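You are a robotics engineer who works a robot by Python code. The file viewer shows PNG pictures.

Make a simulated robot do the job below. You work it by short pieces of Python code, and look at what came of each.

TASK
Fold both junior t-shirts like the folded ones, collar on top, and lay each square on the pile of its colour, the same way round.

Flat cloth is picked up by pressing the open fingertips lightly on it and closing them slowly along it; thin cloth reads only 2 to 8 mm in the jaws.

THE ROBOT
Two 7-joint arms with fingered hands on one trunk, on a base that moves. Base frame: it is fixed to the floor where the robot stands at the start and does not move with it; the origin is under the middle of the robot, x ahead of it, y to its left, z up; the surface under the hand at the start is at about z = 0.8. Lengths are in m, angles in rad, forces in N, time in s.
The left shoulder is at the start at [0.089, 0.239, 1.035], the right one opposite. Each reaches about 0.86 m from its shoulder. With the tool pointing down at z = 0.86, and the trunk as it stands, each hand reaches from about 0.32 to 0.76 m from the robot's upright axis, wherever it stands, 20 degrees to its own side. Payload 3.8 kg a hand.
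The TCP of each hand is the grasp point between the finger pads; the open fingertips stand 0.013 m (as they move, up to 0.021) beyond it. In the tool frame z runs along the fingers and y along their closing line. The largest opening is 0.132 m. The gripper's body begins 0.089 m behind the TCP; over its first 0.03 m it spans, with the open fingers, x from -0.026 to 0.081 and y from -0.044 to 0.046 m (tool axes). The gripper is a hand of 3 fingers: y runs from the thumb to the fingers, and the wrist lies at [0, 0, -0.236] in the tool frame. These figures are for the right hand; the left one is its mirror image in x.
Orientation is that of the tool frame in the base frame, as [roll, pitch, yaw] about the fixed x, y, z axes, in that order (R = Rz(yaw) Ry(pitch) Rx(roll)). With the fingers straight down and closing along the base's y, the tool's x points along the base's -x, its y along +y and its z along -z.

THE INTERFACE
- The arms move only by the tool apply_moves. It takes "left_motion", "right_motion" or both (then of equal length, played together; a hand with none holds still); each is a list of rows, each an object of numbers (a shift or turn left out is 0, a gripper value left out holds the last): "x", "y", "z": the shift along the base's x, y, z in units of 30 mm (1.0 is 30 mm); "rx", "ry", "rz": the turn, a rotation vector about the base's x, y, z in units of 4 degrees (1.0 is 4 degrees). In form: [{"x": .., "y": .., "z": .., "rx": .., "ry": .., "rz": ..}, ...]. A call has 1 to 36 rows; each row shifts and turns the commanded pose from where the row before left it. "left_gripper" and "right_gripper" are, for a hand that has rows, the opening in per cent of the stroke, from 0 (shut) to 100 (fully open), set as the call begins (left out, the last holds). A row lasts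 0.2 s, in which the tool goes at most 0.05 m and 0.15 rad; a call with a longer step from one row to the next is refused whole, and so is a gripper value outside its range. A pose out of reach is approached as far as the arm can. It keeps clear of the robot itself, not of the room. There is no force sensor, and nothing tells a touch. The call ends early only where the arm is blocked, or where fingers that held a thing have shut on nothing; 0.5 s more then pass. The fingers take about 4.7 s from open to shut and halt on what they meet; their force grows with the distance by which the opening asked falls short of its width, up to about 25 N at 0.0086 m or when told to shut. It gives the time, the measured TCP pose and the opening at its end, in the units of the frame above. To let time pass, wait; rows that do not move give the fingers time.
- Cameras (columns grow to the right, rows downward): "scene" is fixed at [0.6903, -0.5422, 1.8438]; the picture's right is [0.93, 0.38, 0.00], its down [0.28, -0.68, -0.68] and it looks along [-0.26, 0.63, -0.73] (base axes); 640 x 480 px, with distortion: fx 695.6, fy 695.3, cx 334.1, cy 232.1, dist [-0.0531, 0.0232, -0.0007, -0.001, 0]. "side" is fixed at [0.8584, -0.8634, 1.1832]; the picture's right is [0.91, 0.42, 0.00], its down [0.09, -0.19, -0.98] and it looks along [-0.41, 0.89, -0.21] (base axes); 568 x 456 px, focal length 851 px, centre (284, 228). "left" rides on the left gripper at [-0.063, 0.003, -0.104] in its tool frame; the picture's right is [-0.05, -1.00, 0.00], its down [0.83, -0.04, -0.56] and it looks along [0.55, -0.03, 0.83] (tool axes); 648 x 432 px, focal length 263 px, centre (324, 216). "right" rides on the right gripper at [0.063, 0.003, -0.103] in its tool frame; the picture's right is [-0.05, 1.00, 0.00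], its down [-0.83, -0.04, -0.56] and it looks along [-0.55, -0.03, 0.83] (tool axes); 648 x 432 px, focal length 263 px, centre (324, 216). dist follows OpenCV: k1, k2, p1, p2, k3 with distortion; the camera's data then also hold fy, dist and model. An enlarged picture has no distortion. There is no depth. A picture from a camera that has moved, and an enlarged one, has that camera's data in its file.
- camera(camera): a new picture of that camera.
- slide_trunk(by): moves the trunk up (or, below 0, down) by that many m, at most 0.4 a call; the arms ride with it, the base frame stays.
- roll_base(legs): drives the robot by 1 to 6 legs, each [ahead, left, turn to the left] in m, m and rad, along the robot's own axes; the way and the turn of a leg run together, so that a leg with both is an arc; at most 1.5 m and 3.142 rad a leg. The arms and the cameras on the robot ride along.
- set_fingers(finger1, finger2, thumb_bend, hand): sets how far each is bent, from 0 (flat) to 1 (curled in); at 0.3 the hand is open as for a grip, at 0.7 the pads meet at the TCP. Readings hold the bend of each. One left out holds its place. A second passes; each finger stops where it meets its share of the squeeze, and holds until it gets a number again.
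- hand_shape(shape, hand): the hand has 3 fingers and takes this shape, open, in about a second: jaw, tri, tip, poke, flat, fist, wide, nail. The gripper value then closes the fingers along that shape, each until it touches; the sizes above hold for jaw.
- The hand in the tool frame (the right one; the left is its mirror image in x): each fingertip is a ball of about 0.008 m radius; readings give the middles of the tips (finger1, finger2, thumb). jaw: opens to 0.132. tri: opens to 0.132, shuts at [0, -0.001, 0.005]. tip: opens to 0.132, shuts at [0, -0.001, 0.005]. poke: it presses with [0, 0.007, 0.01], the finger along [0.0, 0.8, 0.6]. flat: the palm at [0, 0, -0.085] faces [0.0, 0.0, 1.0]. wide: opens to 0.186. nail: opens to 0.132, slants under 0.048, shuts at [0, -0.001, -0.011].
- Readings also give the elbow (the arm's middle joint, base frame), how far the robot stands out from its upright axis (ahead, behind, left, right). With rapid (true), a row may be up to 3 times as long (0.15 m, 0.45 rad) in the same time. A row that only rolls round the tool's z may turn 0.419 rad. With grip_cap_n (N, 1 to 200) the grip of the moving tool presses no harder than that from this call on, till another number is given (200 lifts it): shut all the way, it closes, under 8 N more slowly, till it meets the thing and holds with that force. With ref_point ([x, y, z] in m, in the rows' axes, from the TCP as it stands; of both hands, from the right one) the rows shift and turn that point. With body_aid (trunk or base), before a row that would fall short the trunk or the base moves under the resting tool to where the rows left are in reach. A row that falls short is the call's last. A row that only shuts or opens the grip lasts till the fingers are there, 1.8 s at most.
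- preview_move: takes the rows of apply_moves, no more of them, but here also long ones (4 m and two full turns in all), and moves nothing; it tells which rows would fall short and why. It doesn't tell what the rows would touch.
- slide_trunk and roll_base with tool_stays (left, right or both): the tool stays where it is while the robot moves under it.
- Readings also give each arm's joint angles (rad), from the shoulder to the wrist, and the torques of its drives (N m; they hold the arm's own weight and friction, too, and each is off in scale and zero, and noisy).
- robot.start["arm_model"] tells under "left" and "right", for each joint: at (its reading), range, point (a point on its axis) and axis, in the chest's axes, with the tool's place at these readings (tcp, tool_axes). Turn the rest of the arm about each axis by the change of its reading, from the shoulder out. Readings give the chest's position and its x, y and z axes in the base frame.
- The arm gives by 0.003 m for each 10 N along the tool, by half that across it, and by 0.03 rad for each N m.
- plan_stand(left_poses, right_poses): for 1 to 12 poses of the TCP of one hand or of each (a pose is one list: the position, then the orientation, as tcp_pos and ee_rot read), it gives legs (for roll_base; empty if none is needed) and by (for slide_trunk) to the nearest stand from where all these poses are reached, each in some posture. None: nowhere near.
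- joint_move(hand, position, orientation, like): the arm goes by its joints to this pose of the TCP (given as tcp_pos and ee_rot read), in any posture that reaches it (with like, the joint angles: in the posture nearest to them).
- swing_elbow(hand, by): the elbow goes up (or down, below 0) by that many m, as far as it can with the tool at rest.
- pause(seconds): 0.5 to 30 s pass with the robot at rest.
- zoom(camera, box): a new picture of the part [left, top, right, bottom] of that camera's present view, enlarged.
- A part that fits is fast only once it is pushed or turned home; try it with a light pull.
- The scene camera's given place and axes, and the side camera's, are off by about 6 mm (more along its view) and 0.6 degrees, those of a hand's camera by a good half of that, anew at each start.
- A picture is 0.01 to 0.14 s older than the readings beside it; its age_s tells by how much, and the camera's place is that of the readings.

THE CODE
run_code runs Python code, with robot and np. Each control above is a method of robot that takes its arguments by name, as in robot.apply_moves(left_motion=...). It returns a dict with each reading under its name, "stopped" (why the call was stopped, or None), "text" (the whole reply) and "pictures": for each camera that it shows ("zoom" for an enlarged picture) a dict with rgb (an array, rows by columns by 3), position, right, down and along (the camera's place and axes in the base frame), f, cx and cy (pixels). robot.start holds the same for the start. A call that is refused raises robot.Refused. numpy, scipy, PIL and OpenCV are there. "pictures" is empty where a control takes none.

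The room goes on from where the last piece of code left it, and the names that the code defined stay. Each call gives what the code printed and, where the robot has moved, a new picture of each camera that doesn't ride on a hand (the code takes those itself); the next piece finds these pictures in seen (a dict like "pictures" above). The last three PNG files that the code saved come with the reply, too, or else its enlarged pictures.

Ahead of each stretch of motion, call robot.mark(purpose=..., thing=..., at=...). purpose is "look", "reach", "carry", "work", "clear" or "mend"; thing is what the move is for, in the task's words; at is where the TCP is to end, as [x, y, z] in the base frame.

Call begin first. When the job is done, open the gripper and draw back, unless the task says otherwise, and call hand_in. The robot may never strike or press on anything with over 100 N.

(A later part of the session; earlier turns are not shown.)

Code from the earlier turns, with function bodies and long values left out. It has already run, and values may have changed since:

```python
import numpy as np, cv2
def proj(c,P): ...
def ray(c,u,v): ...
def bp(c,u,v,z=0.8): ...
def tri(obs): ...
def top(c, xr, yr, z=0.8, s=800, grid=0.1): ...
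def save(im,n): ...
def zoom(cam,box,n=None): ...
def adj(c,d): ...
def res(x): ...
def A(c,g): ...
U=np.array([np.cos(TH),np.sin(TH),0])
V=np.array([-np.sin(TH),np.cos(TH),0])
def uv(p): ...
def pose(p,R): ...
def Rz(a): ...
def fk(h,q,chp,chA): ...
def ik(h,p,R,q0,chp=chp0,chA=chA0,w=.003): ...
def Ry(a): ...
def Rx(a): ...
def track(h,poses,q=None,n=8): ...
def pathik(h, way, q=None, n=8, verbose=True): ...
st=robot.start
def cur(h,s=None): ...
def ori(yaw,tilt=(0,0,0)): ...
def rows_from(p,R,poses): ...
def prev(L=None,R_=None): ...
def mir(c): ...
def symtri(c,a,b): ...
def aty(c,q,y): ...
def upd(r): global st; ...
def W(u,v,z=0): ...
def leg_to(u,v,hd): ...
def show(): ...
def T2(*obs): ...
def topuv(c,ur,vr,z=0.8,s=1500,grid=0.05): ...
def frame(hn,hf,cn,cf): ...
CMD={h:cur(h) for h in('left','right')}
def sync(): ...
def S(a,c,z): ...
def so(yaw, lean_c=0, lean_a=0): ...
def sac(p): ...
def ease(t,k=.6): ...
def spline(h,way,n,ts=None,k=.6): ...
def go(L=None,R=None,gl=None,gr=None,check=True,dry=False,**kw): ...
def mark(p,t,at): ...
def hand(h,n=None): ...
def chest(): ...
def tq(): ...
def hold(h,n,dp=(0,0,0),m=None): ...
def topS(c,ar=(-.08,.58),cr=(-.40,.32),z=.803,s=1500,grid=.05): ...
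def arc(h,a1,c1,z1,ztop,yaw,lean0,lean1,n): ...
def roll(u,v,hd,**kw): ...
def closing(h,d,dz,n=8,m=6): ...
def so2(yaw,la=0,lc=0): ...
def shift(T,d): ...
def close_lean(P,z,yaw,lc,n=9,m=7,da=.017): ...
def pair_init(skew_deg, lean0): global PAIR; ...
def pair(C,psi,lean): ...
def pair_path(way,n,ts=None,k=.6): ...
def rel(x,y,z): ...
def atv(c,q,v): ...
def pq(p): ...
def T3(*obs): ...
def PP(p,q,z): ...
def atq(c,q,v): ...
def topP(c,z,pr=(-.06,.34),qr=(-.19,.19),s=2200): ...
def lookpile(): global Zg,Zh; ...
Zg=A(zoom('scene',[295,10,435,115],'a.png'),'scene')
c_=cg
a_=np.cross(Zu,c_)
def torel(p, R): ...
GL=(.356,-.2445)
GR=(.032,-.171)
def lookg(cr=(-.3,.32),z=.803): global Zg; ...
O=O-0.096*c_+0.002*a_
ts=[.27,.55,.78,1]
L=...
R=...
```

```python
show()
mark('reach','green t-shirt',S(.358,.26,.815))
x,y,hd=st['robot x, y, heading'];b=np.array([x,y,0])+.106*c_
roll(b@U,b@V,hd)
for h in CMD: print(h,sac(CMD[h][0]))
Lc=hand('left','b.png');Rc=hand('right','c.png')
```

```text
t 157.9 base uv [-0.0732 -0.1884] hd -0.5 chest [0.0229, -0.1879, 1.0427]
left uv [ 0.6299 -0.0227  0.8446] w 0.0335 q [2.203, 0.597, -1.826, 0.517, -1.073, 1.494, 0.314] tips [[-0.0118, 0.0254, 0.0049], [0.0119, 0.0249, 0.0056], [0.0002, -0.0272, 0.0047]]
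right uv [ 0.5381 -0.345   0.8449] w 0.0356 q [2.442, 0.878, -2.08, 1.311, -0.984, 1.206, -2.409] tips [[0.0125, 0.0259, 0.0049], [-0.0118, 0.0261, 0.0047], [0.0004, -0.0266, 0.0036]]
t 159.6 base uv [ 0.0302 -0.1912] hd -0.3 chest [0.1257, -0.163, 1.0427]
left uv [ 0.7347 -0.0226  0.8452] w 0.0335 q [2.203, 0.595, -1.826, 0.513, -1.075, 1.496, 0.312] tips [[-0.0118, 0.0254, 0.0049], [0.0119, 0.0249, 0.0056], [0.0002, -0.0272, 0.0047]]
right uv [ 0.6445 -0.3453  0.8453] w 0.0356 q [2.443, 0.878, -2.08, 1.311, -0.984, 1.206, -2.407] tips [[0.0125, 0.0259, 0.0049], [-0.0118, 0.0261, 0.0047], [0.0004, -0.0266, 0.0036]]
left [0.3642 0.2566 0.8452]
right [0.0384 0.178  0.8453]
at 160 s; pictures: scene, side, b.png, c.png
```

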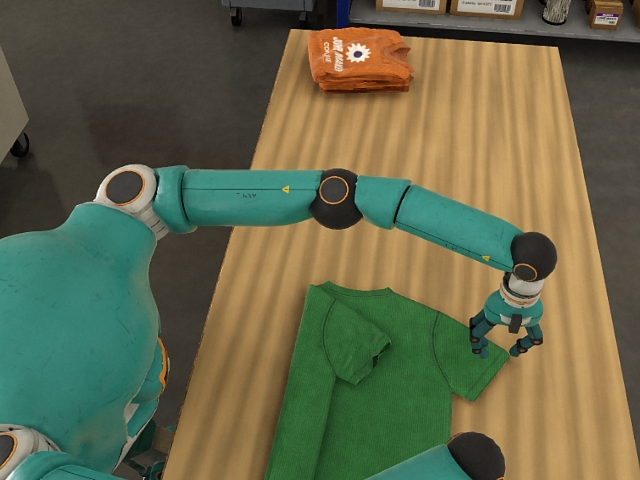

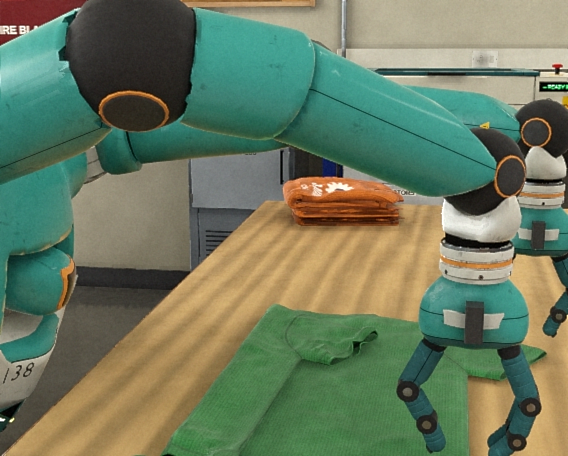

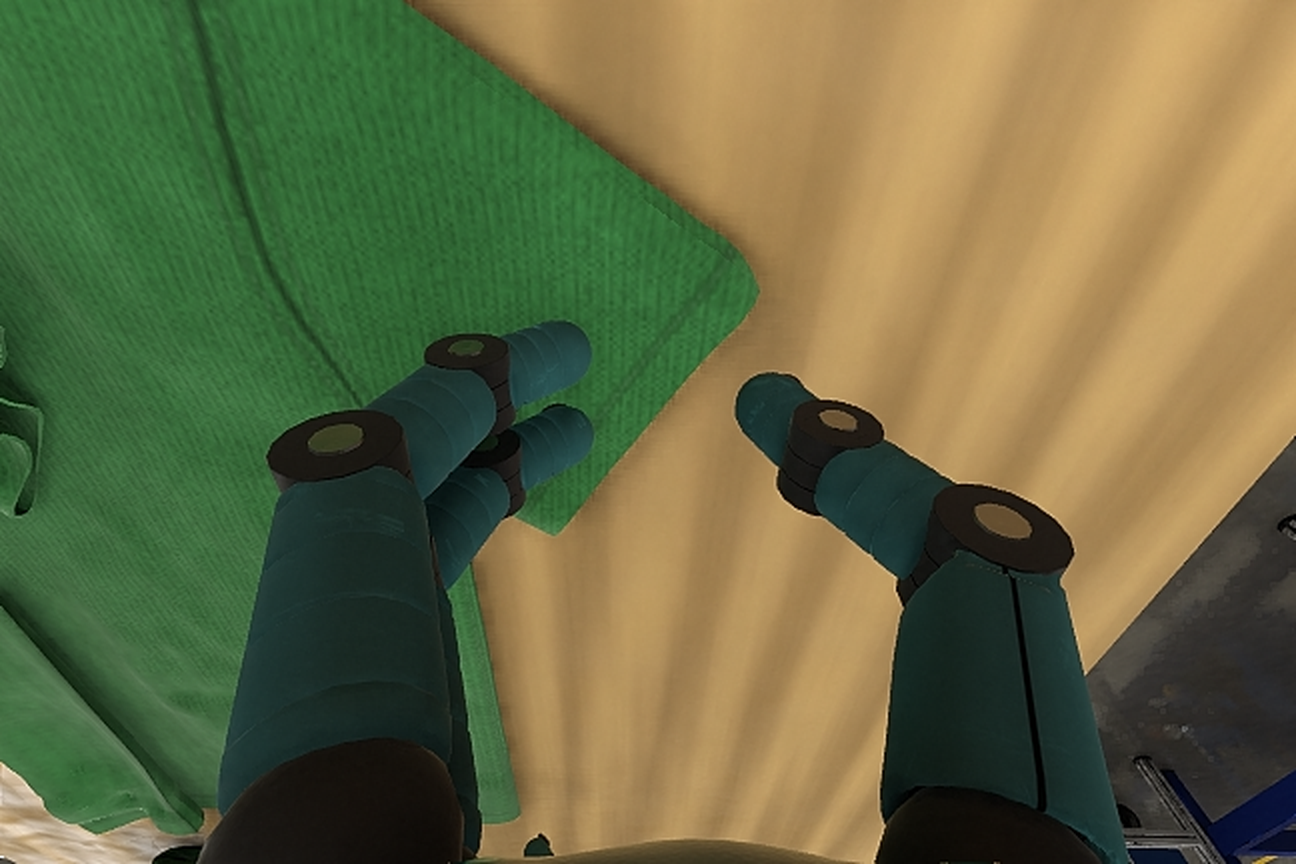

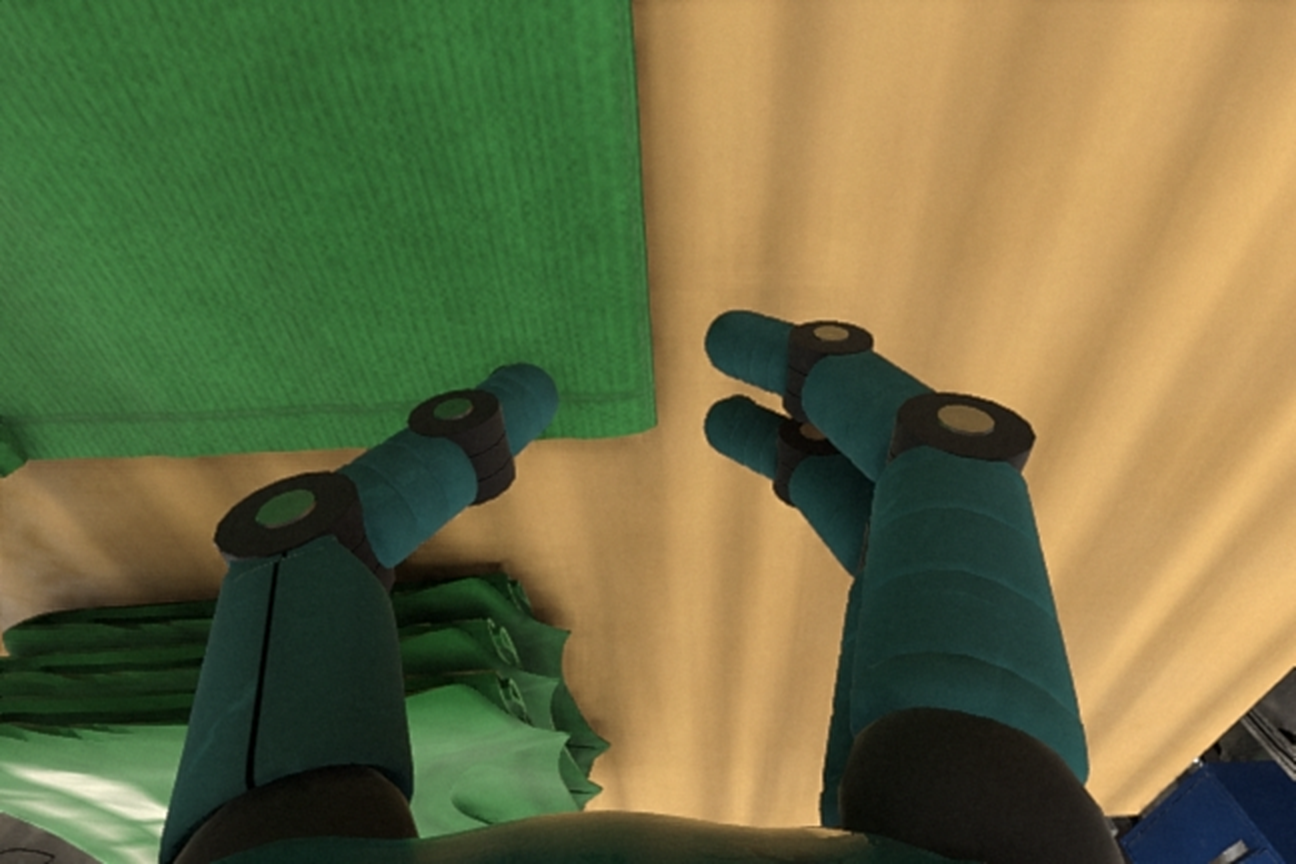

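```python
import inspect
for n,c,p in [('tip',Lc,(759,291)),('bot',Lc,(555,535)),('hemc',Rc,(657,428)),('edge',Rc,(632,2))]:
    print(n,np.round(sac(bp(c,p[0]/2,p[1]/2,.801)),4))
show()
print(CMD)
Lc=hand('left','l.png');Rc=hand('right','r.png')
lookg((-.15,.35),.802) if False else None
```

```text
tip [0.3794 0.2877 0.801 ]
bot [0.2793 0.2257 0.801 ]
hemc [0.005  0.1802 0.801 ]
edge [0.116 0.179 0.801]
t 159.6 base uv [ 0.0302 -0.1912] hd -0.3 chest [0.1257, -0.163, 1.0427]
left uv [ 0.7347 -0.0226  0.8452] w 0.0335 q [2.203, 0.595, -1.826, 0.513, -1.075, 1.496, 0.312] tips [[-0.0118, 0.0254, 0.0049], [0.0119, 0.0249, 0.0056], [0.0002, -0.0272, 0.0047]]
right uv [ 0.6445 -0.3453  0.8453] w 0.0356 q [2.443, 0.878, -2.08, 1.311, -0.984, 1.206, -2.407] tips [[0.0125, 0.0259, 0.0049], [-0.0118, 0.0261, 0.0047], [0.0004, -0.0266, 0.0036]]
{'left': (array([0.7144, 0.1729, 0.8452]), array([[ 0.23653222, -0.97161457, -0.00420029],
       [-0.97161902, -0.23654223,  0.00206507],
       [-0.003     ,  0.00359263, -0.99998905]])), 'right': (array([ 0.713 , -0.1622,  0.8453]), array([[-2.36927983e-01,  9.71526856e-01, -8.36520061e-04],
       [ 9.71522584e-01,  2.36924106e-01, -3.29191854e-03],
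       [-2.99999550e-03, -1.59264575e-03, -9.99994232e-01]]))}
at 160 s; pictures: l.png, r.png
```

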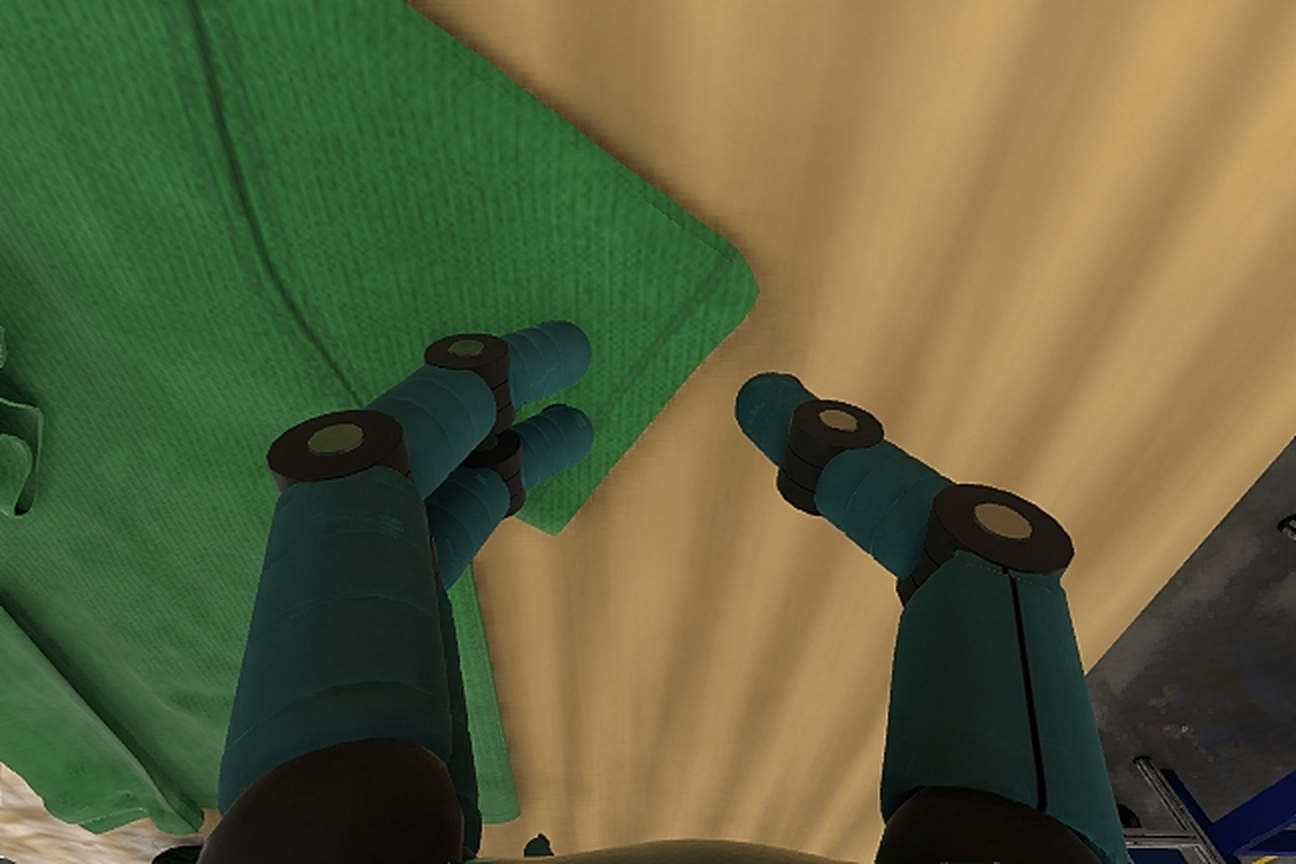

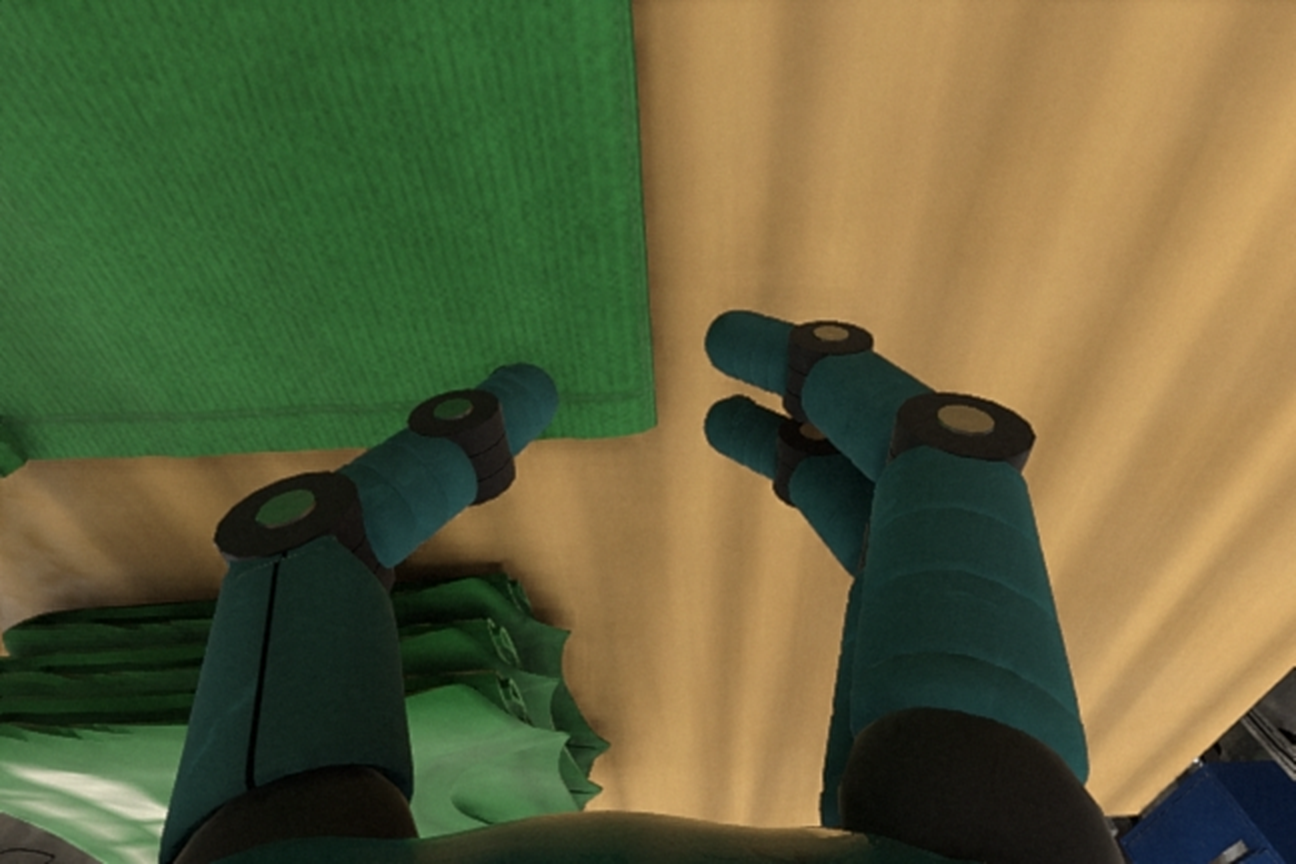

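```python
mark('reach','green t-shirt, far sleeve and hem corner',S(.360,.2575,.812))
L=spline('left',[(S(.360,.2572,.8122),so(90))],5)
R=spline('right',[(S(.033,.166,.828),so(-90)),(S(.032,.1655,.8148),so(-90))],5)
r=go(L,R)
tq()
Lc=hand('left','l.png');Rc=hand('right','r.png')
```

```text
left sac [0.3604 0.2575 0.8135] err mm [0.2 0.5 1.3] rot 0.009 w 0.0335
right sac [0.0317 0.1654 0.8172] err mm [-0.  -0.3  2.4] rot 0.005 w 0.0357
  tq [17.64, 4.55, 2.22, -2.16, 0.18, -0.15, -0.22] [13.88, 1.21, 3.37, -2.83, -0.09, -0.22, -0.03]
  tips [[-0.0122, 0.0253, 0.0053], [0.0119, 0.0253, 0.0047], [0.0002, -0.0272, 0.0047]] [[0.0125, 0.0259, 0.0049], [-0.0118, 0.0261, 0.0047], [-0.0001, -0.0263, 0.0046]]
at 161 s; pictures: scene, side, l.png, r.png
```

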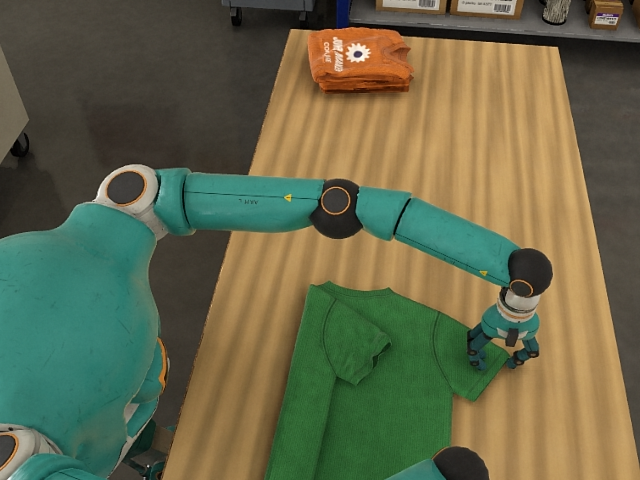

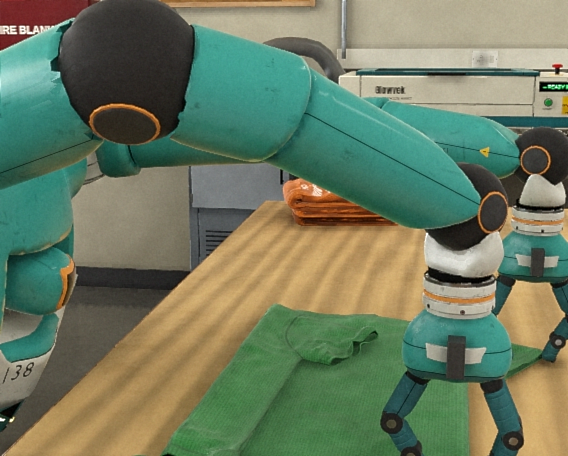

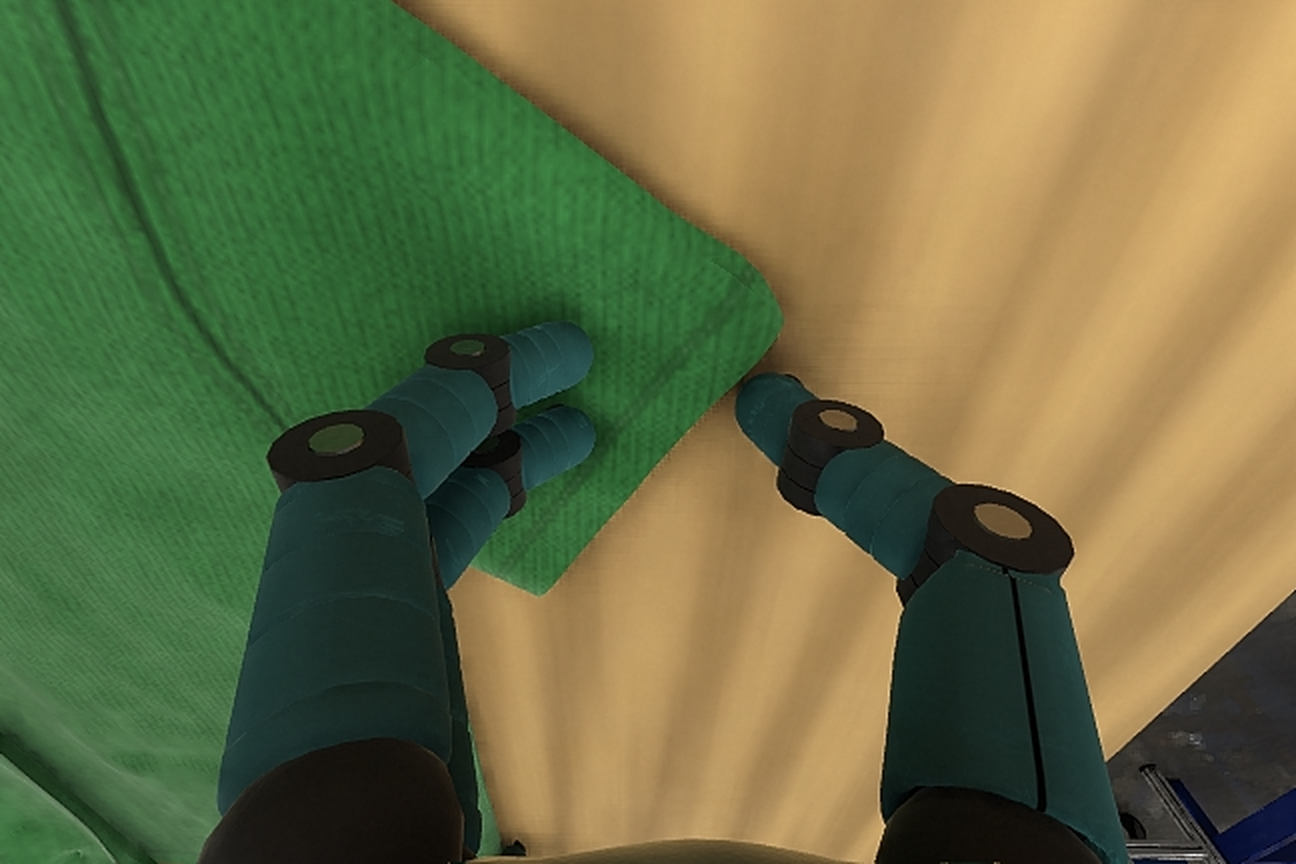

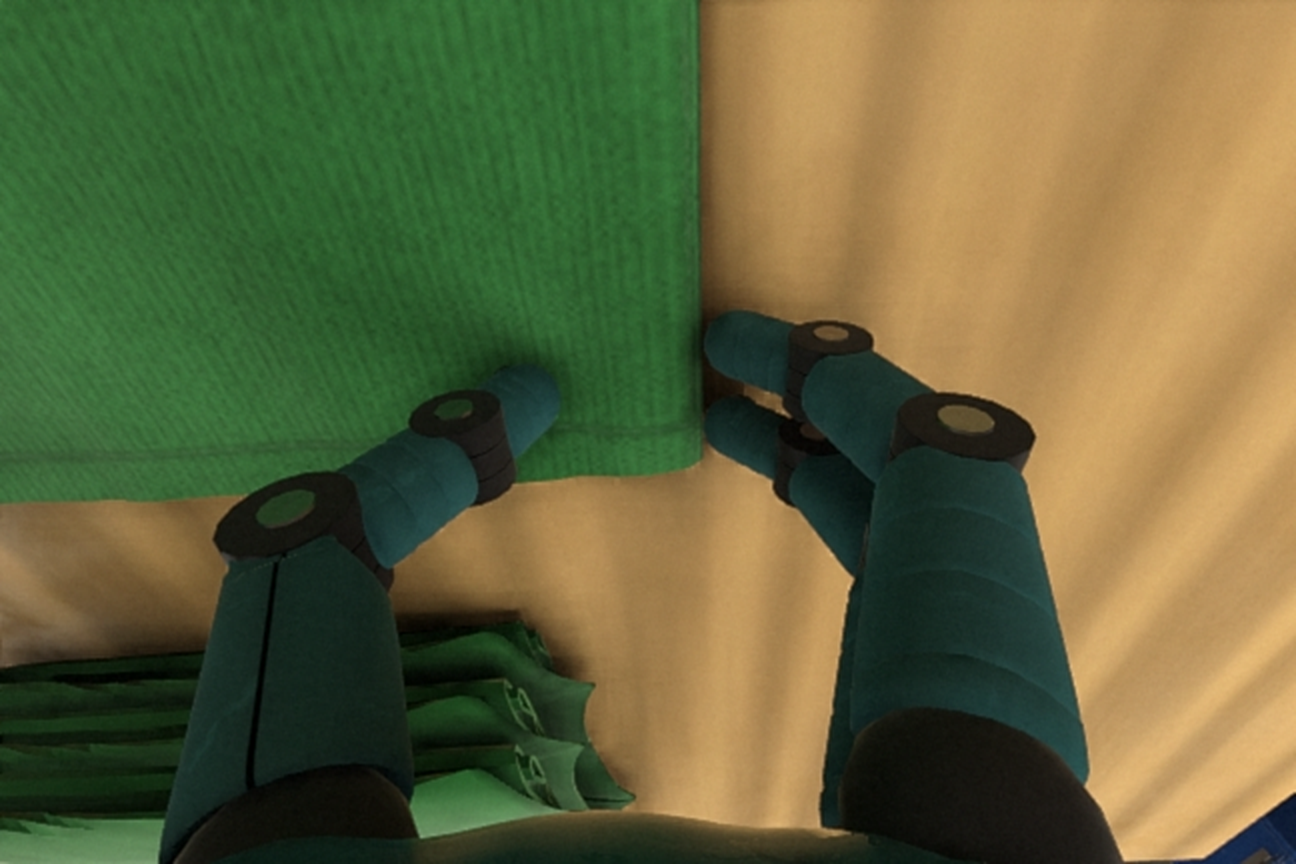

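```python
mark('work','green t-shirt, pinch far side',S(.360,.243,.811))
r=go(closing('left',-.014*c_,-.0016),closing('right',-.014*c_,0),0,0)
tq()
Lc=hand('left','l.png');Rc=hand('right','r.png')
```

```text
left sac [0.3596 0.243  0.8143] err mm [-0.1 -0.4  3.7] rot 0.001 w 0.0
right sac [0.033  0.1512 0.8182] err mm [-0.5  0.9  3.4] rot 0.003 w 0.0
  tq [15.45, 4.3, 2.13, -2.12, -0.08, -0.46, -0.16] [12.79, 2.4, 3.43, -2.34, -0.2, -0.38, -0.01]
  tips [[-0.0114, 0.0056, 0.0058], [0.0114, 0.0072, 0.0064], [0.0004, -0.0077, 0.0061]] [[0.0116, 0.0043, 0.006], [-0.0122, 0.0047, 0.0066], [0.0, -0.0072, 0.0045]]
at 163 s; pictures: scene, side, l.png, r.png
```

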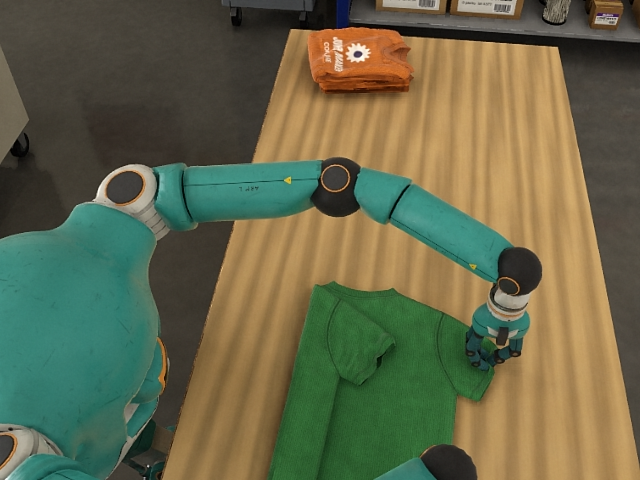

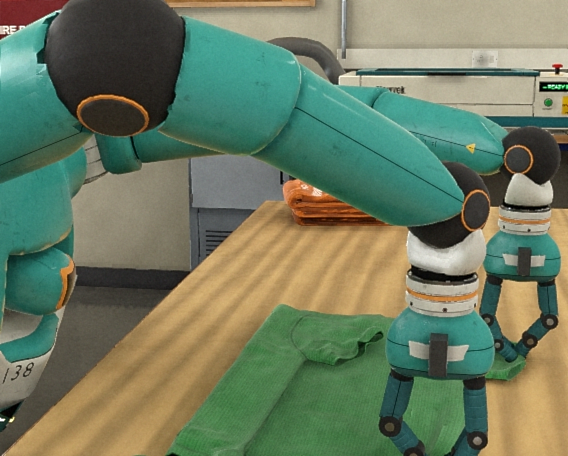

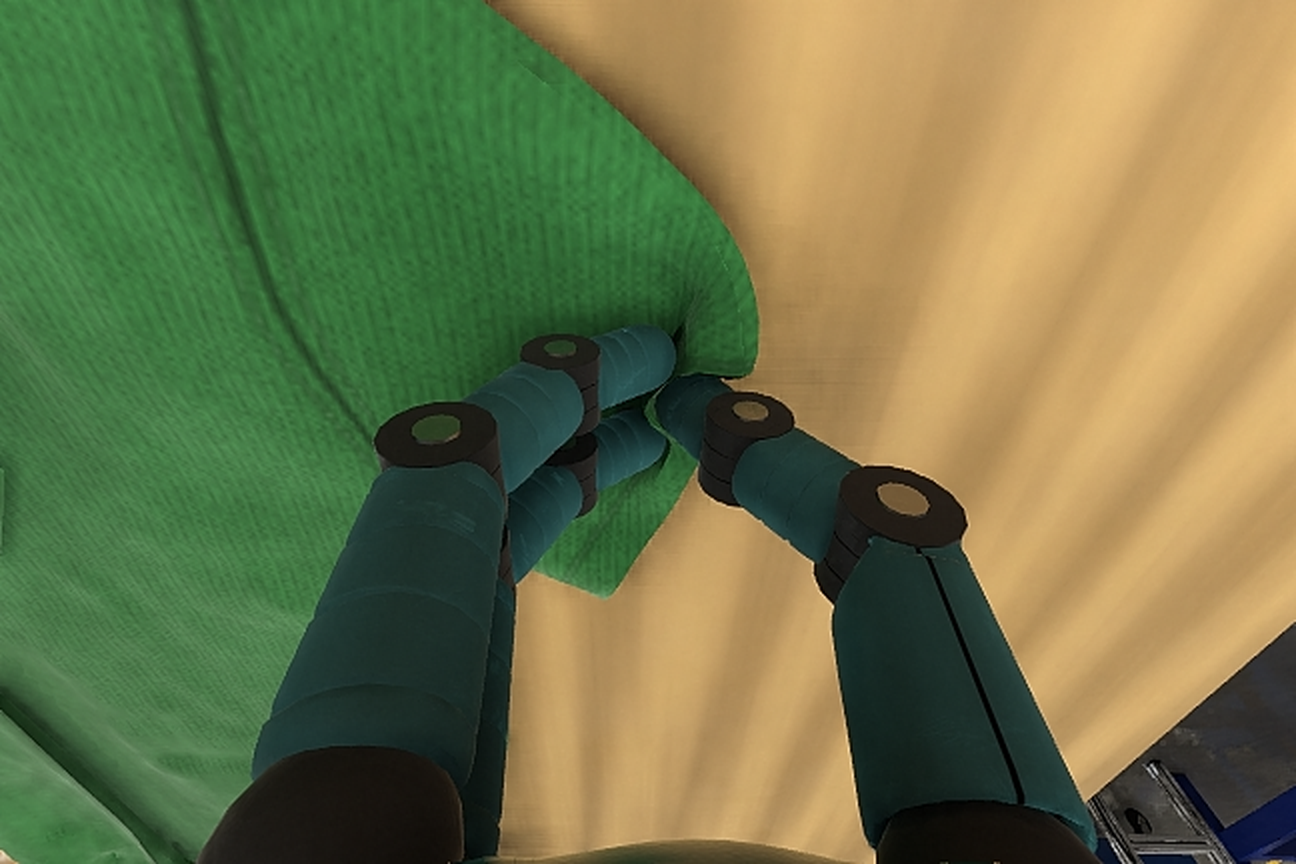

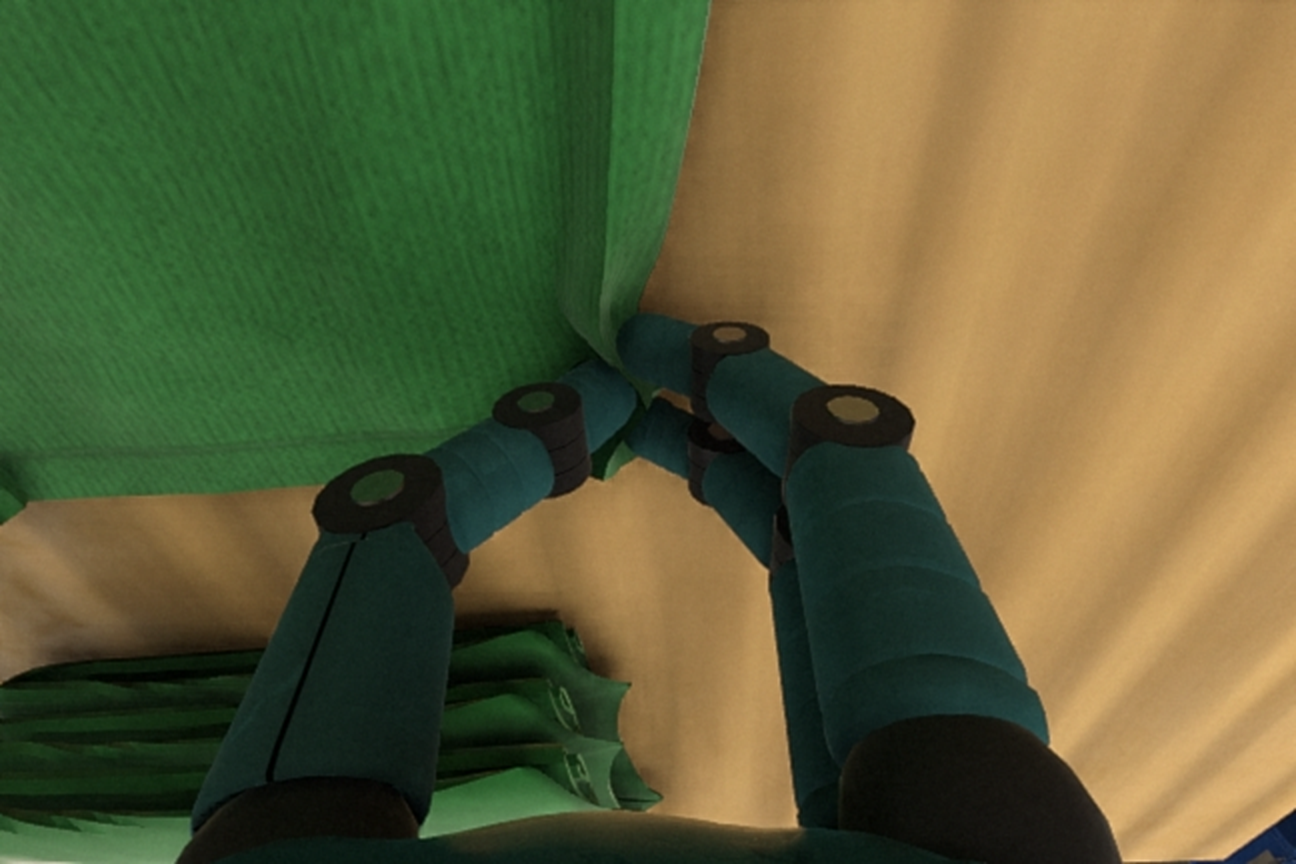

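```python
aL=.360;aR=.032
ts=[.25,.5,.75,1]
wl=[(.193,.892,-6),(.117,.937,-13),(.044,.888,-18),(-.026,.838,-20)]
wr=[(.138,.843,-10),(.110,.862,-24),(.080,.848,-39),(.051,.832,-52)]
L=spline('left',[(S(aL,c,z),so(90,l)) for c,z,l in wl],20,ts=ts)
R=spline('right',[(S(aR,c,z),so(-90,l)) for c,z,l in wr],20,ts=ts)
mark('work','green t-shirt, fold far side in',S(aL,-.026,.838))
r=go(L,R)
if r:
    lookg();Lc=hand('left','l.png');Rc=hand('right','r.png');show()
```

```text
PREVIEW right hand would fall short: row 19 (row 19: joint 3, 4 at its end (1 is at the shoulder); short by 0.004 m and 0.017 rad; the last pose is in reach with the trunk moved by -0.05 m; with body_aid the robot looks for a place from which the rows are in reach)
left fingertips at the last pose, as now bent (base frame): [[0.434, 0.115, 0.831], [0.44, 0.091, 0.831], [0.447, 0.105, 0.835]]
right fingertips at the last pose, as now bent (base frame): [[0.596, -0.184, 0.832], [0.601, -0.208, 0.831], [0.589, -0.198, 0.823]]
at 163 s; pictures: scene, side
```

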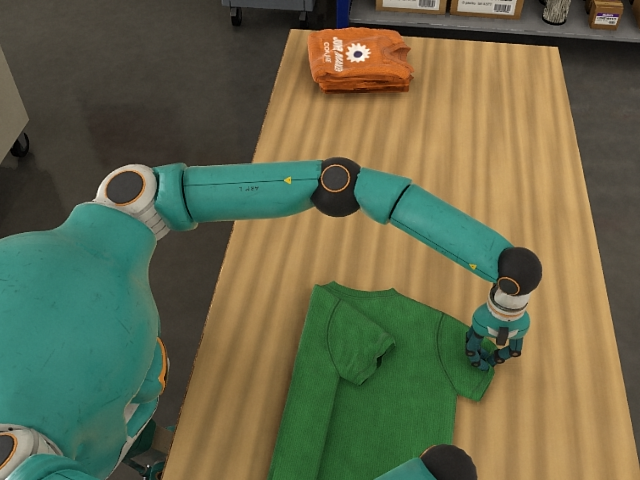

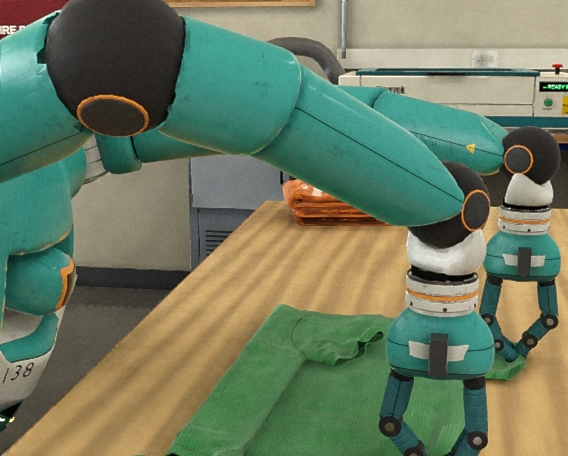

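```python
for le in (-47,-44,-41):
    wr=[(.138,.843,-9),(.110,.862,-21),(.080,.848,le*.75),(.051,.832,le)]
    R=spline('right',[(S(aR,c,z),so(-90,l)) for c,z,l in wr],20,ts=ts)
    print(le);go(L,R,dry=True)
```

```text
-47
PREVIEW every row is in reach
left fingertips at the last pose, as now bent (base frame): [[0.434, 0.115, 0.831], [0.44, 0.091, 0.831], [0.447, 0.105, 0.835]]
right fingertips at the last pose, as now bent (base frame): [[0.596, -0.184, 0.831], [0.601, -0.208, 0.831], [0.589, -0.198, 0.823]]
-44
PREVIEW every row is in reach
left fingertips at the last pose, as now bent (base frame): [[0.434, 0.115, 0.831], [0.44, 0.091, 0.831], [0.447, 0.105, 0.835]]
right fingertips at the last pose, as now bent (base frame): [[0.596, -0.184, 0.831], [0.601, -0.208, 0.83], [0.588, -0.199, 0.823]]
-41
PREVIEW every row is in reach
left fingertips at the last pose, as now bent (base frame): [[0.434, 0.115, 0.831], [0.44, 0.091, 0.831], [0.447, 0.105, 0.835]]
right fingertips at the last pose, as now bent (base frame): [[0.596, -0.184, 0.83], [0.601, -0.208, 0.83], [0.588, -0.199, 0.823]]
at 163 s; pictures: scene, side
```

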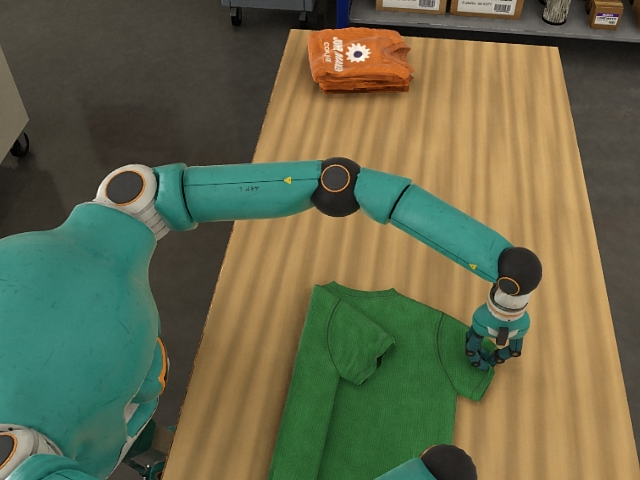

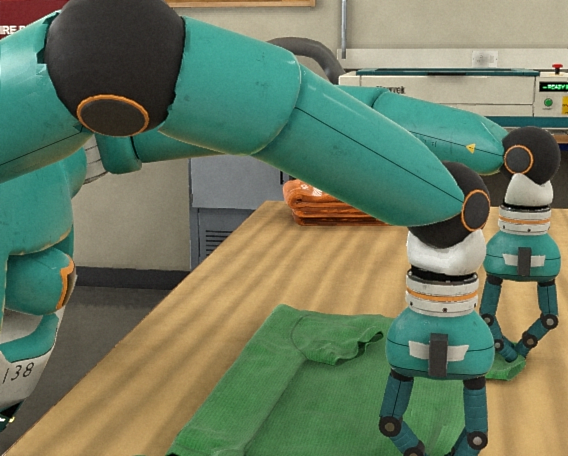

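```python
le=-46
wr=[(.138,.843,-9),(.110,.862,-21),(.080,.848,le*.75),(.051,.832,le)]
R=spline('right',[(S(aR,c,z),so(-90,l)) for c,z,l in wr],20,ts=ts)
mark('work','green t-shirt, fold far side in',S(aL,-.026,.838))
r=go(L,R)
if r:
    lookg();Lc=hand('left','l.png');Rc=hand('right','r.png');show()
```

```text
left sac [ 0.3607 -0.0254  0.8378] err mm [ 0.4  0.8 -0.2] rot 0.008 w 0.0
right sac [0.0319 0.0512 0.8316] err mm [ 0.2 -0.1 -0.4] rot 0.005 w 0.0
t 167.8 base uv [ 0.0305 -0.1911] hd -0.3 chest [0.1261, -0.1631, 1.0429]
left uv [ 0.4527 -0.016   0.8378] w 0.0 q [2.527, 1.353, -2.007, 2.489, -1.824, 1.114, 1.651] tips [[-0.0122, 0.0061, 0.0056], [0.0118, 0.0057, 0.0046], [-0.0004, -0.0044, 0.0042]]
right uv [ 0.5176 -0.3473  0.8316] w 0.0 q [2.765, 0.852, -2.524, 2.512, -2.574, 1.11, -0.571] tips [[0.0116, 0.0043, 0.006], [-0.0114, 0.0043, 0.0063], [-0.0004, -0.0072, 0.0039]]
at 168 s; pictures: scene, side, a.png, l.png, r.png
```

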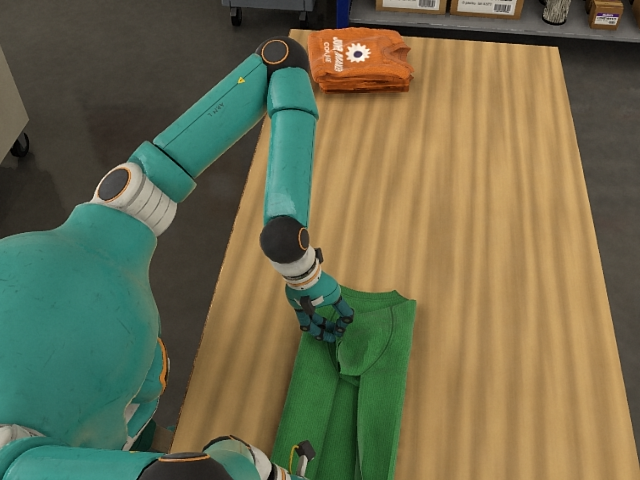

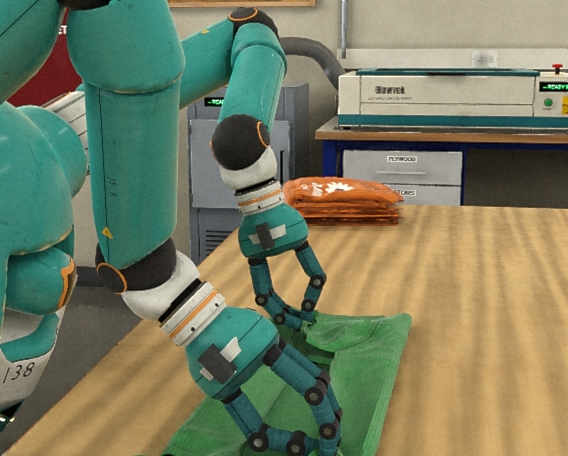

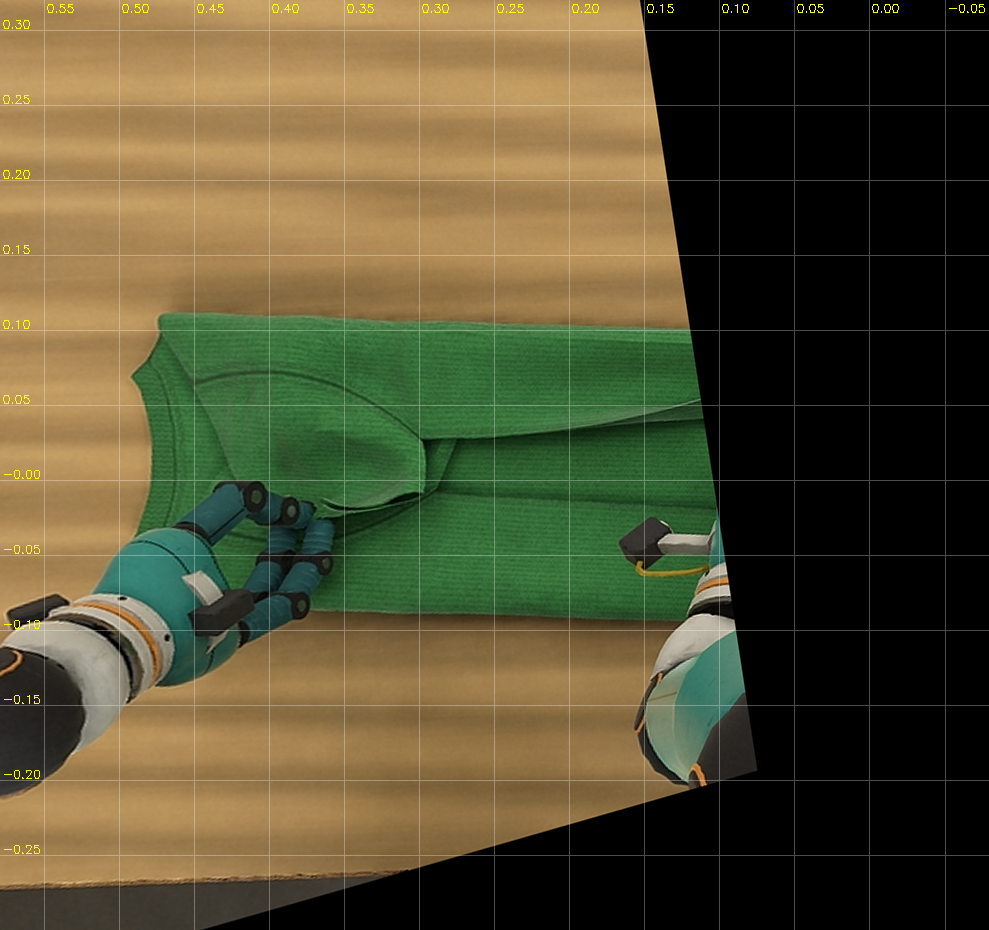

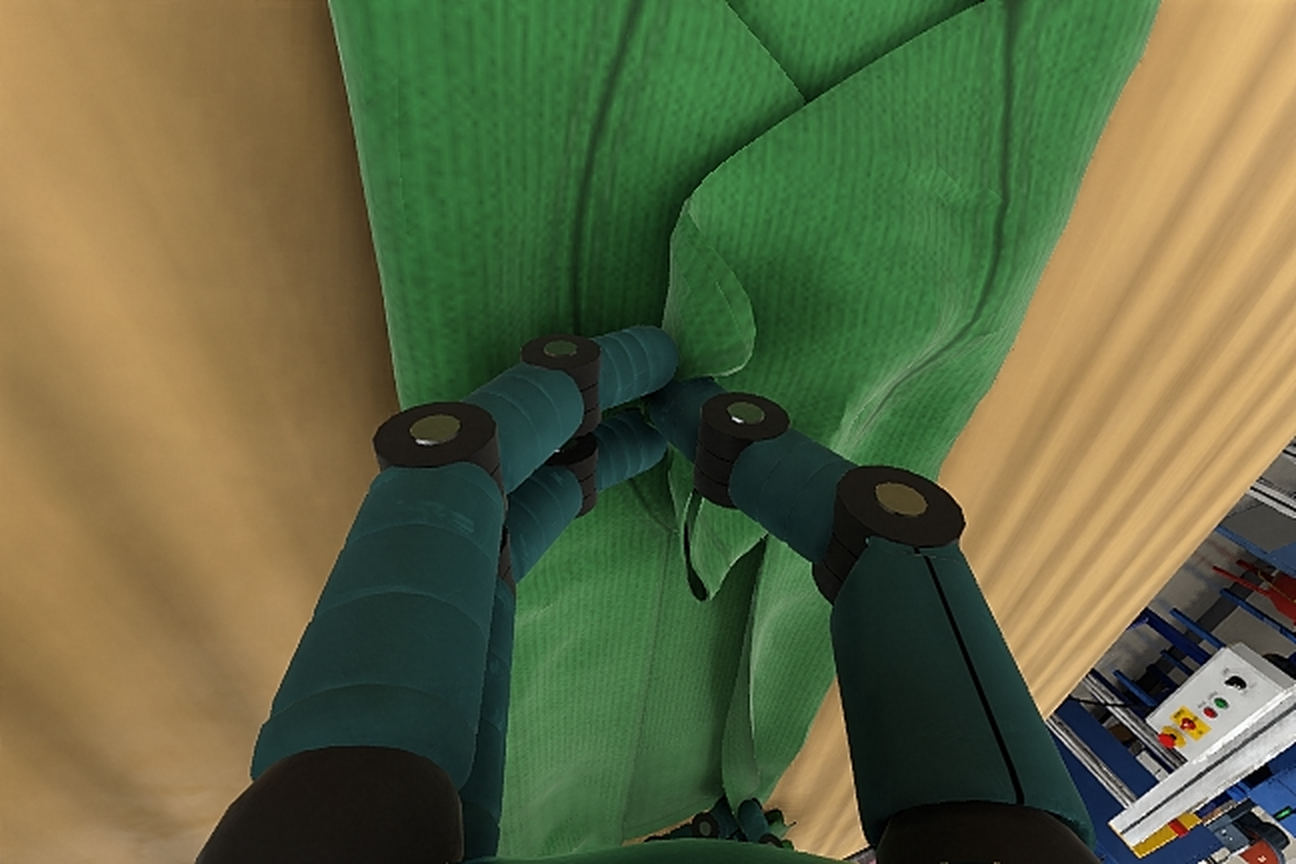

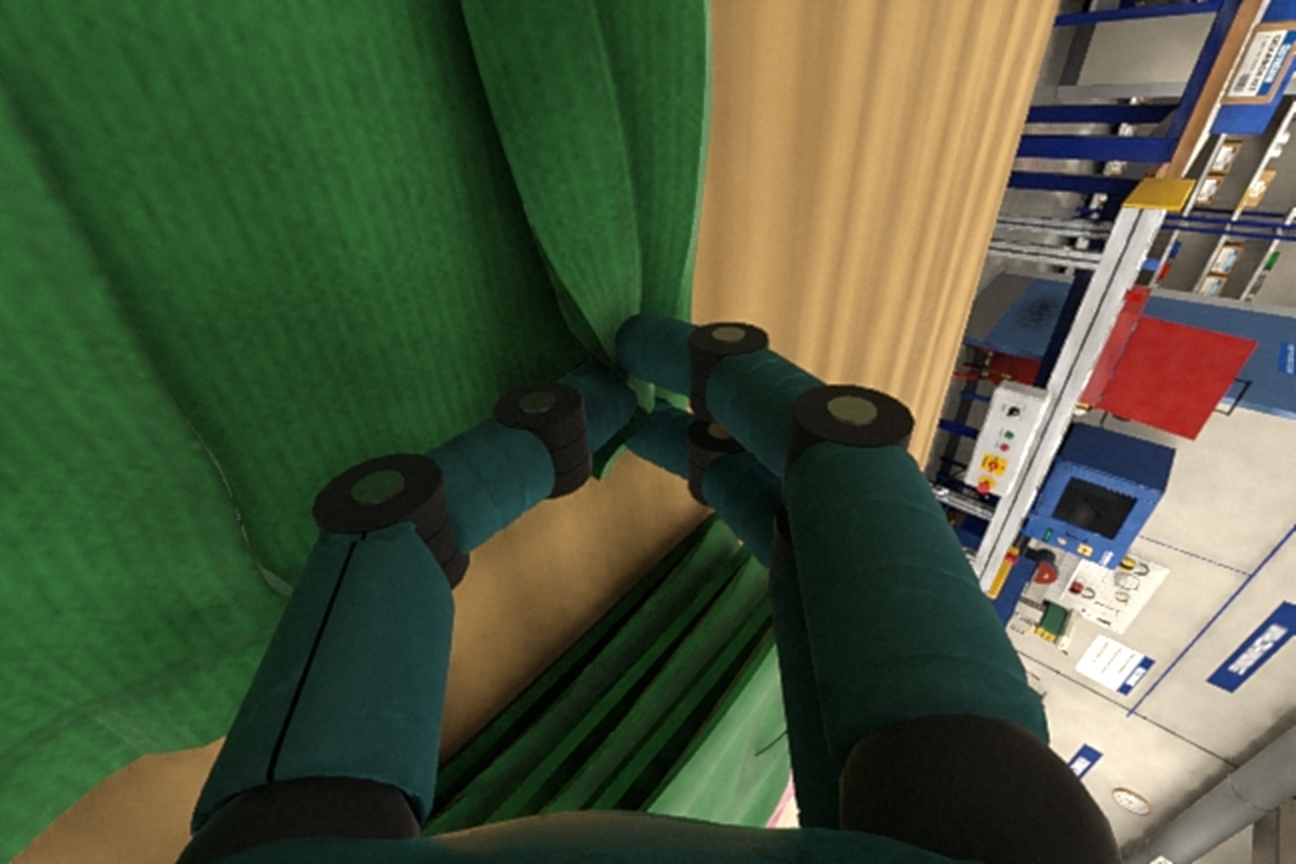

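```python
wl=[(-.032,.845,-15),(-.058,.847,-3),(-.091,.848,6)]
wr=[(.043,.841,-32),(.019,.841,-8),(-.012,.842,10)]
ts=[.38,.7,1]
L=spline('left',[(S(aL,c,z),so(90,l)) for c,z,l in wl],14,ts=ts)
R=spline('right',[(S(aR,c,z),so(-90,l)) for c,z,l in wr],14,ts=ts)
mark('clear','green t-shirt, far side',S(aL,-.091,.848))
r=go(L,R,26,26)
if r:
    lookg();Lc=hand('left','l.png');Rc=hand('right','r.png');show()
```

```text
left sac [ 0.3596 -0.0908  0.8474] err mm [ 0.3 -0.3 -0.6] rot 0.004 w 0.0356
right sac [ 0.0316 -0.012   0.8419] err mm [ 0.1 -0.4 -0.1] rot 0.0 w 0.0337
t 171.2 base uv [ 0.0304 -0.1912] hd -0.3 chest [0.1261, -0.1631, 1.0426]
left uv [ 0.3873 -0.0148  0.8474] w 0.0356 q [2.567, 1.34, -1.993, 2.346, -1.215, 1.18, 1.29] tips [[-0.0119, 0.0248, 0.0044], [0.0116, 0.0263, 0.0052], [-0.0006, -0.0267, 0.0042]]
right uv [ 0.4544 -0.3454  0.8419] w 0.0337 q [2.531, 1.164, -2.025, 2.021, -1.063, 1.187, -2.0] tips [[0.0117, 0.0251, 0.0066], [-0.012, 0.0254, 0.0061], [-0.0003, -0.0256, 0.0045]]
at 171 s; pictures: scene, side, a.png, l.png, r.png
```

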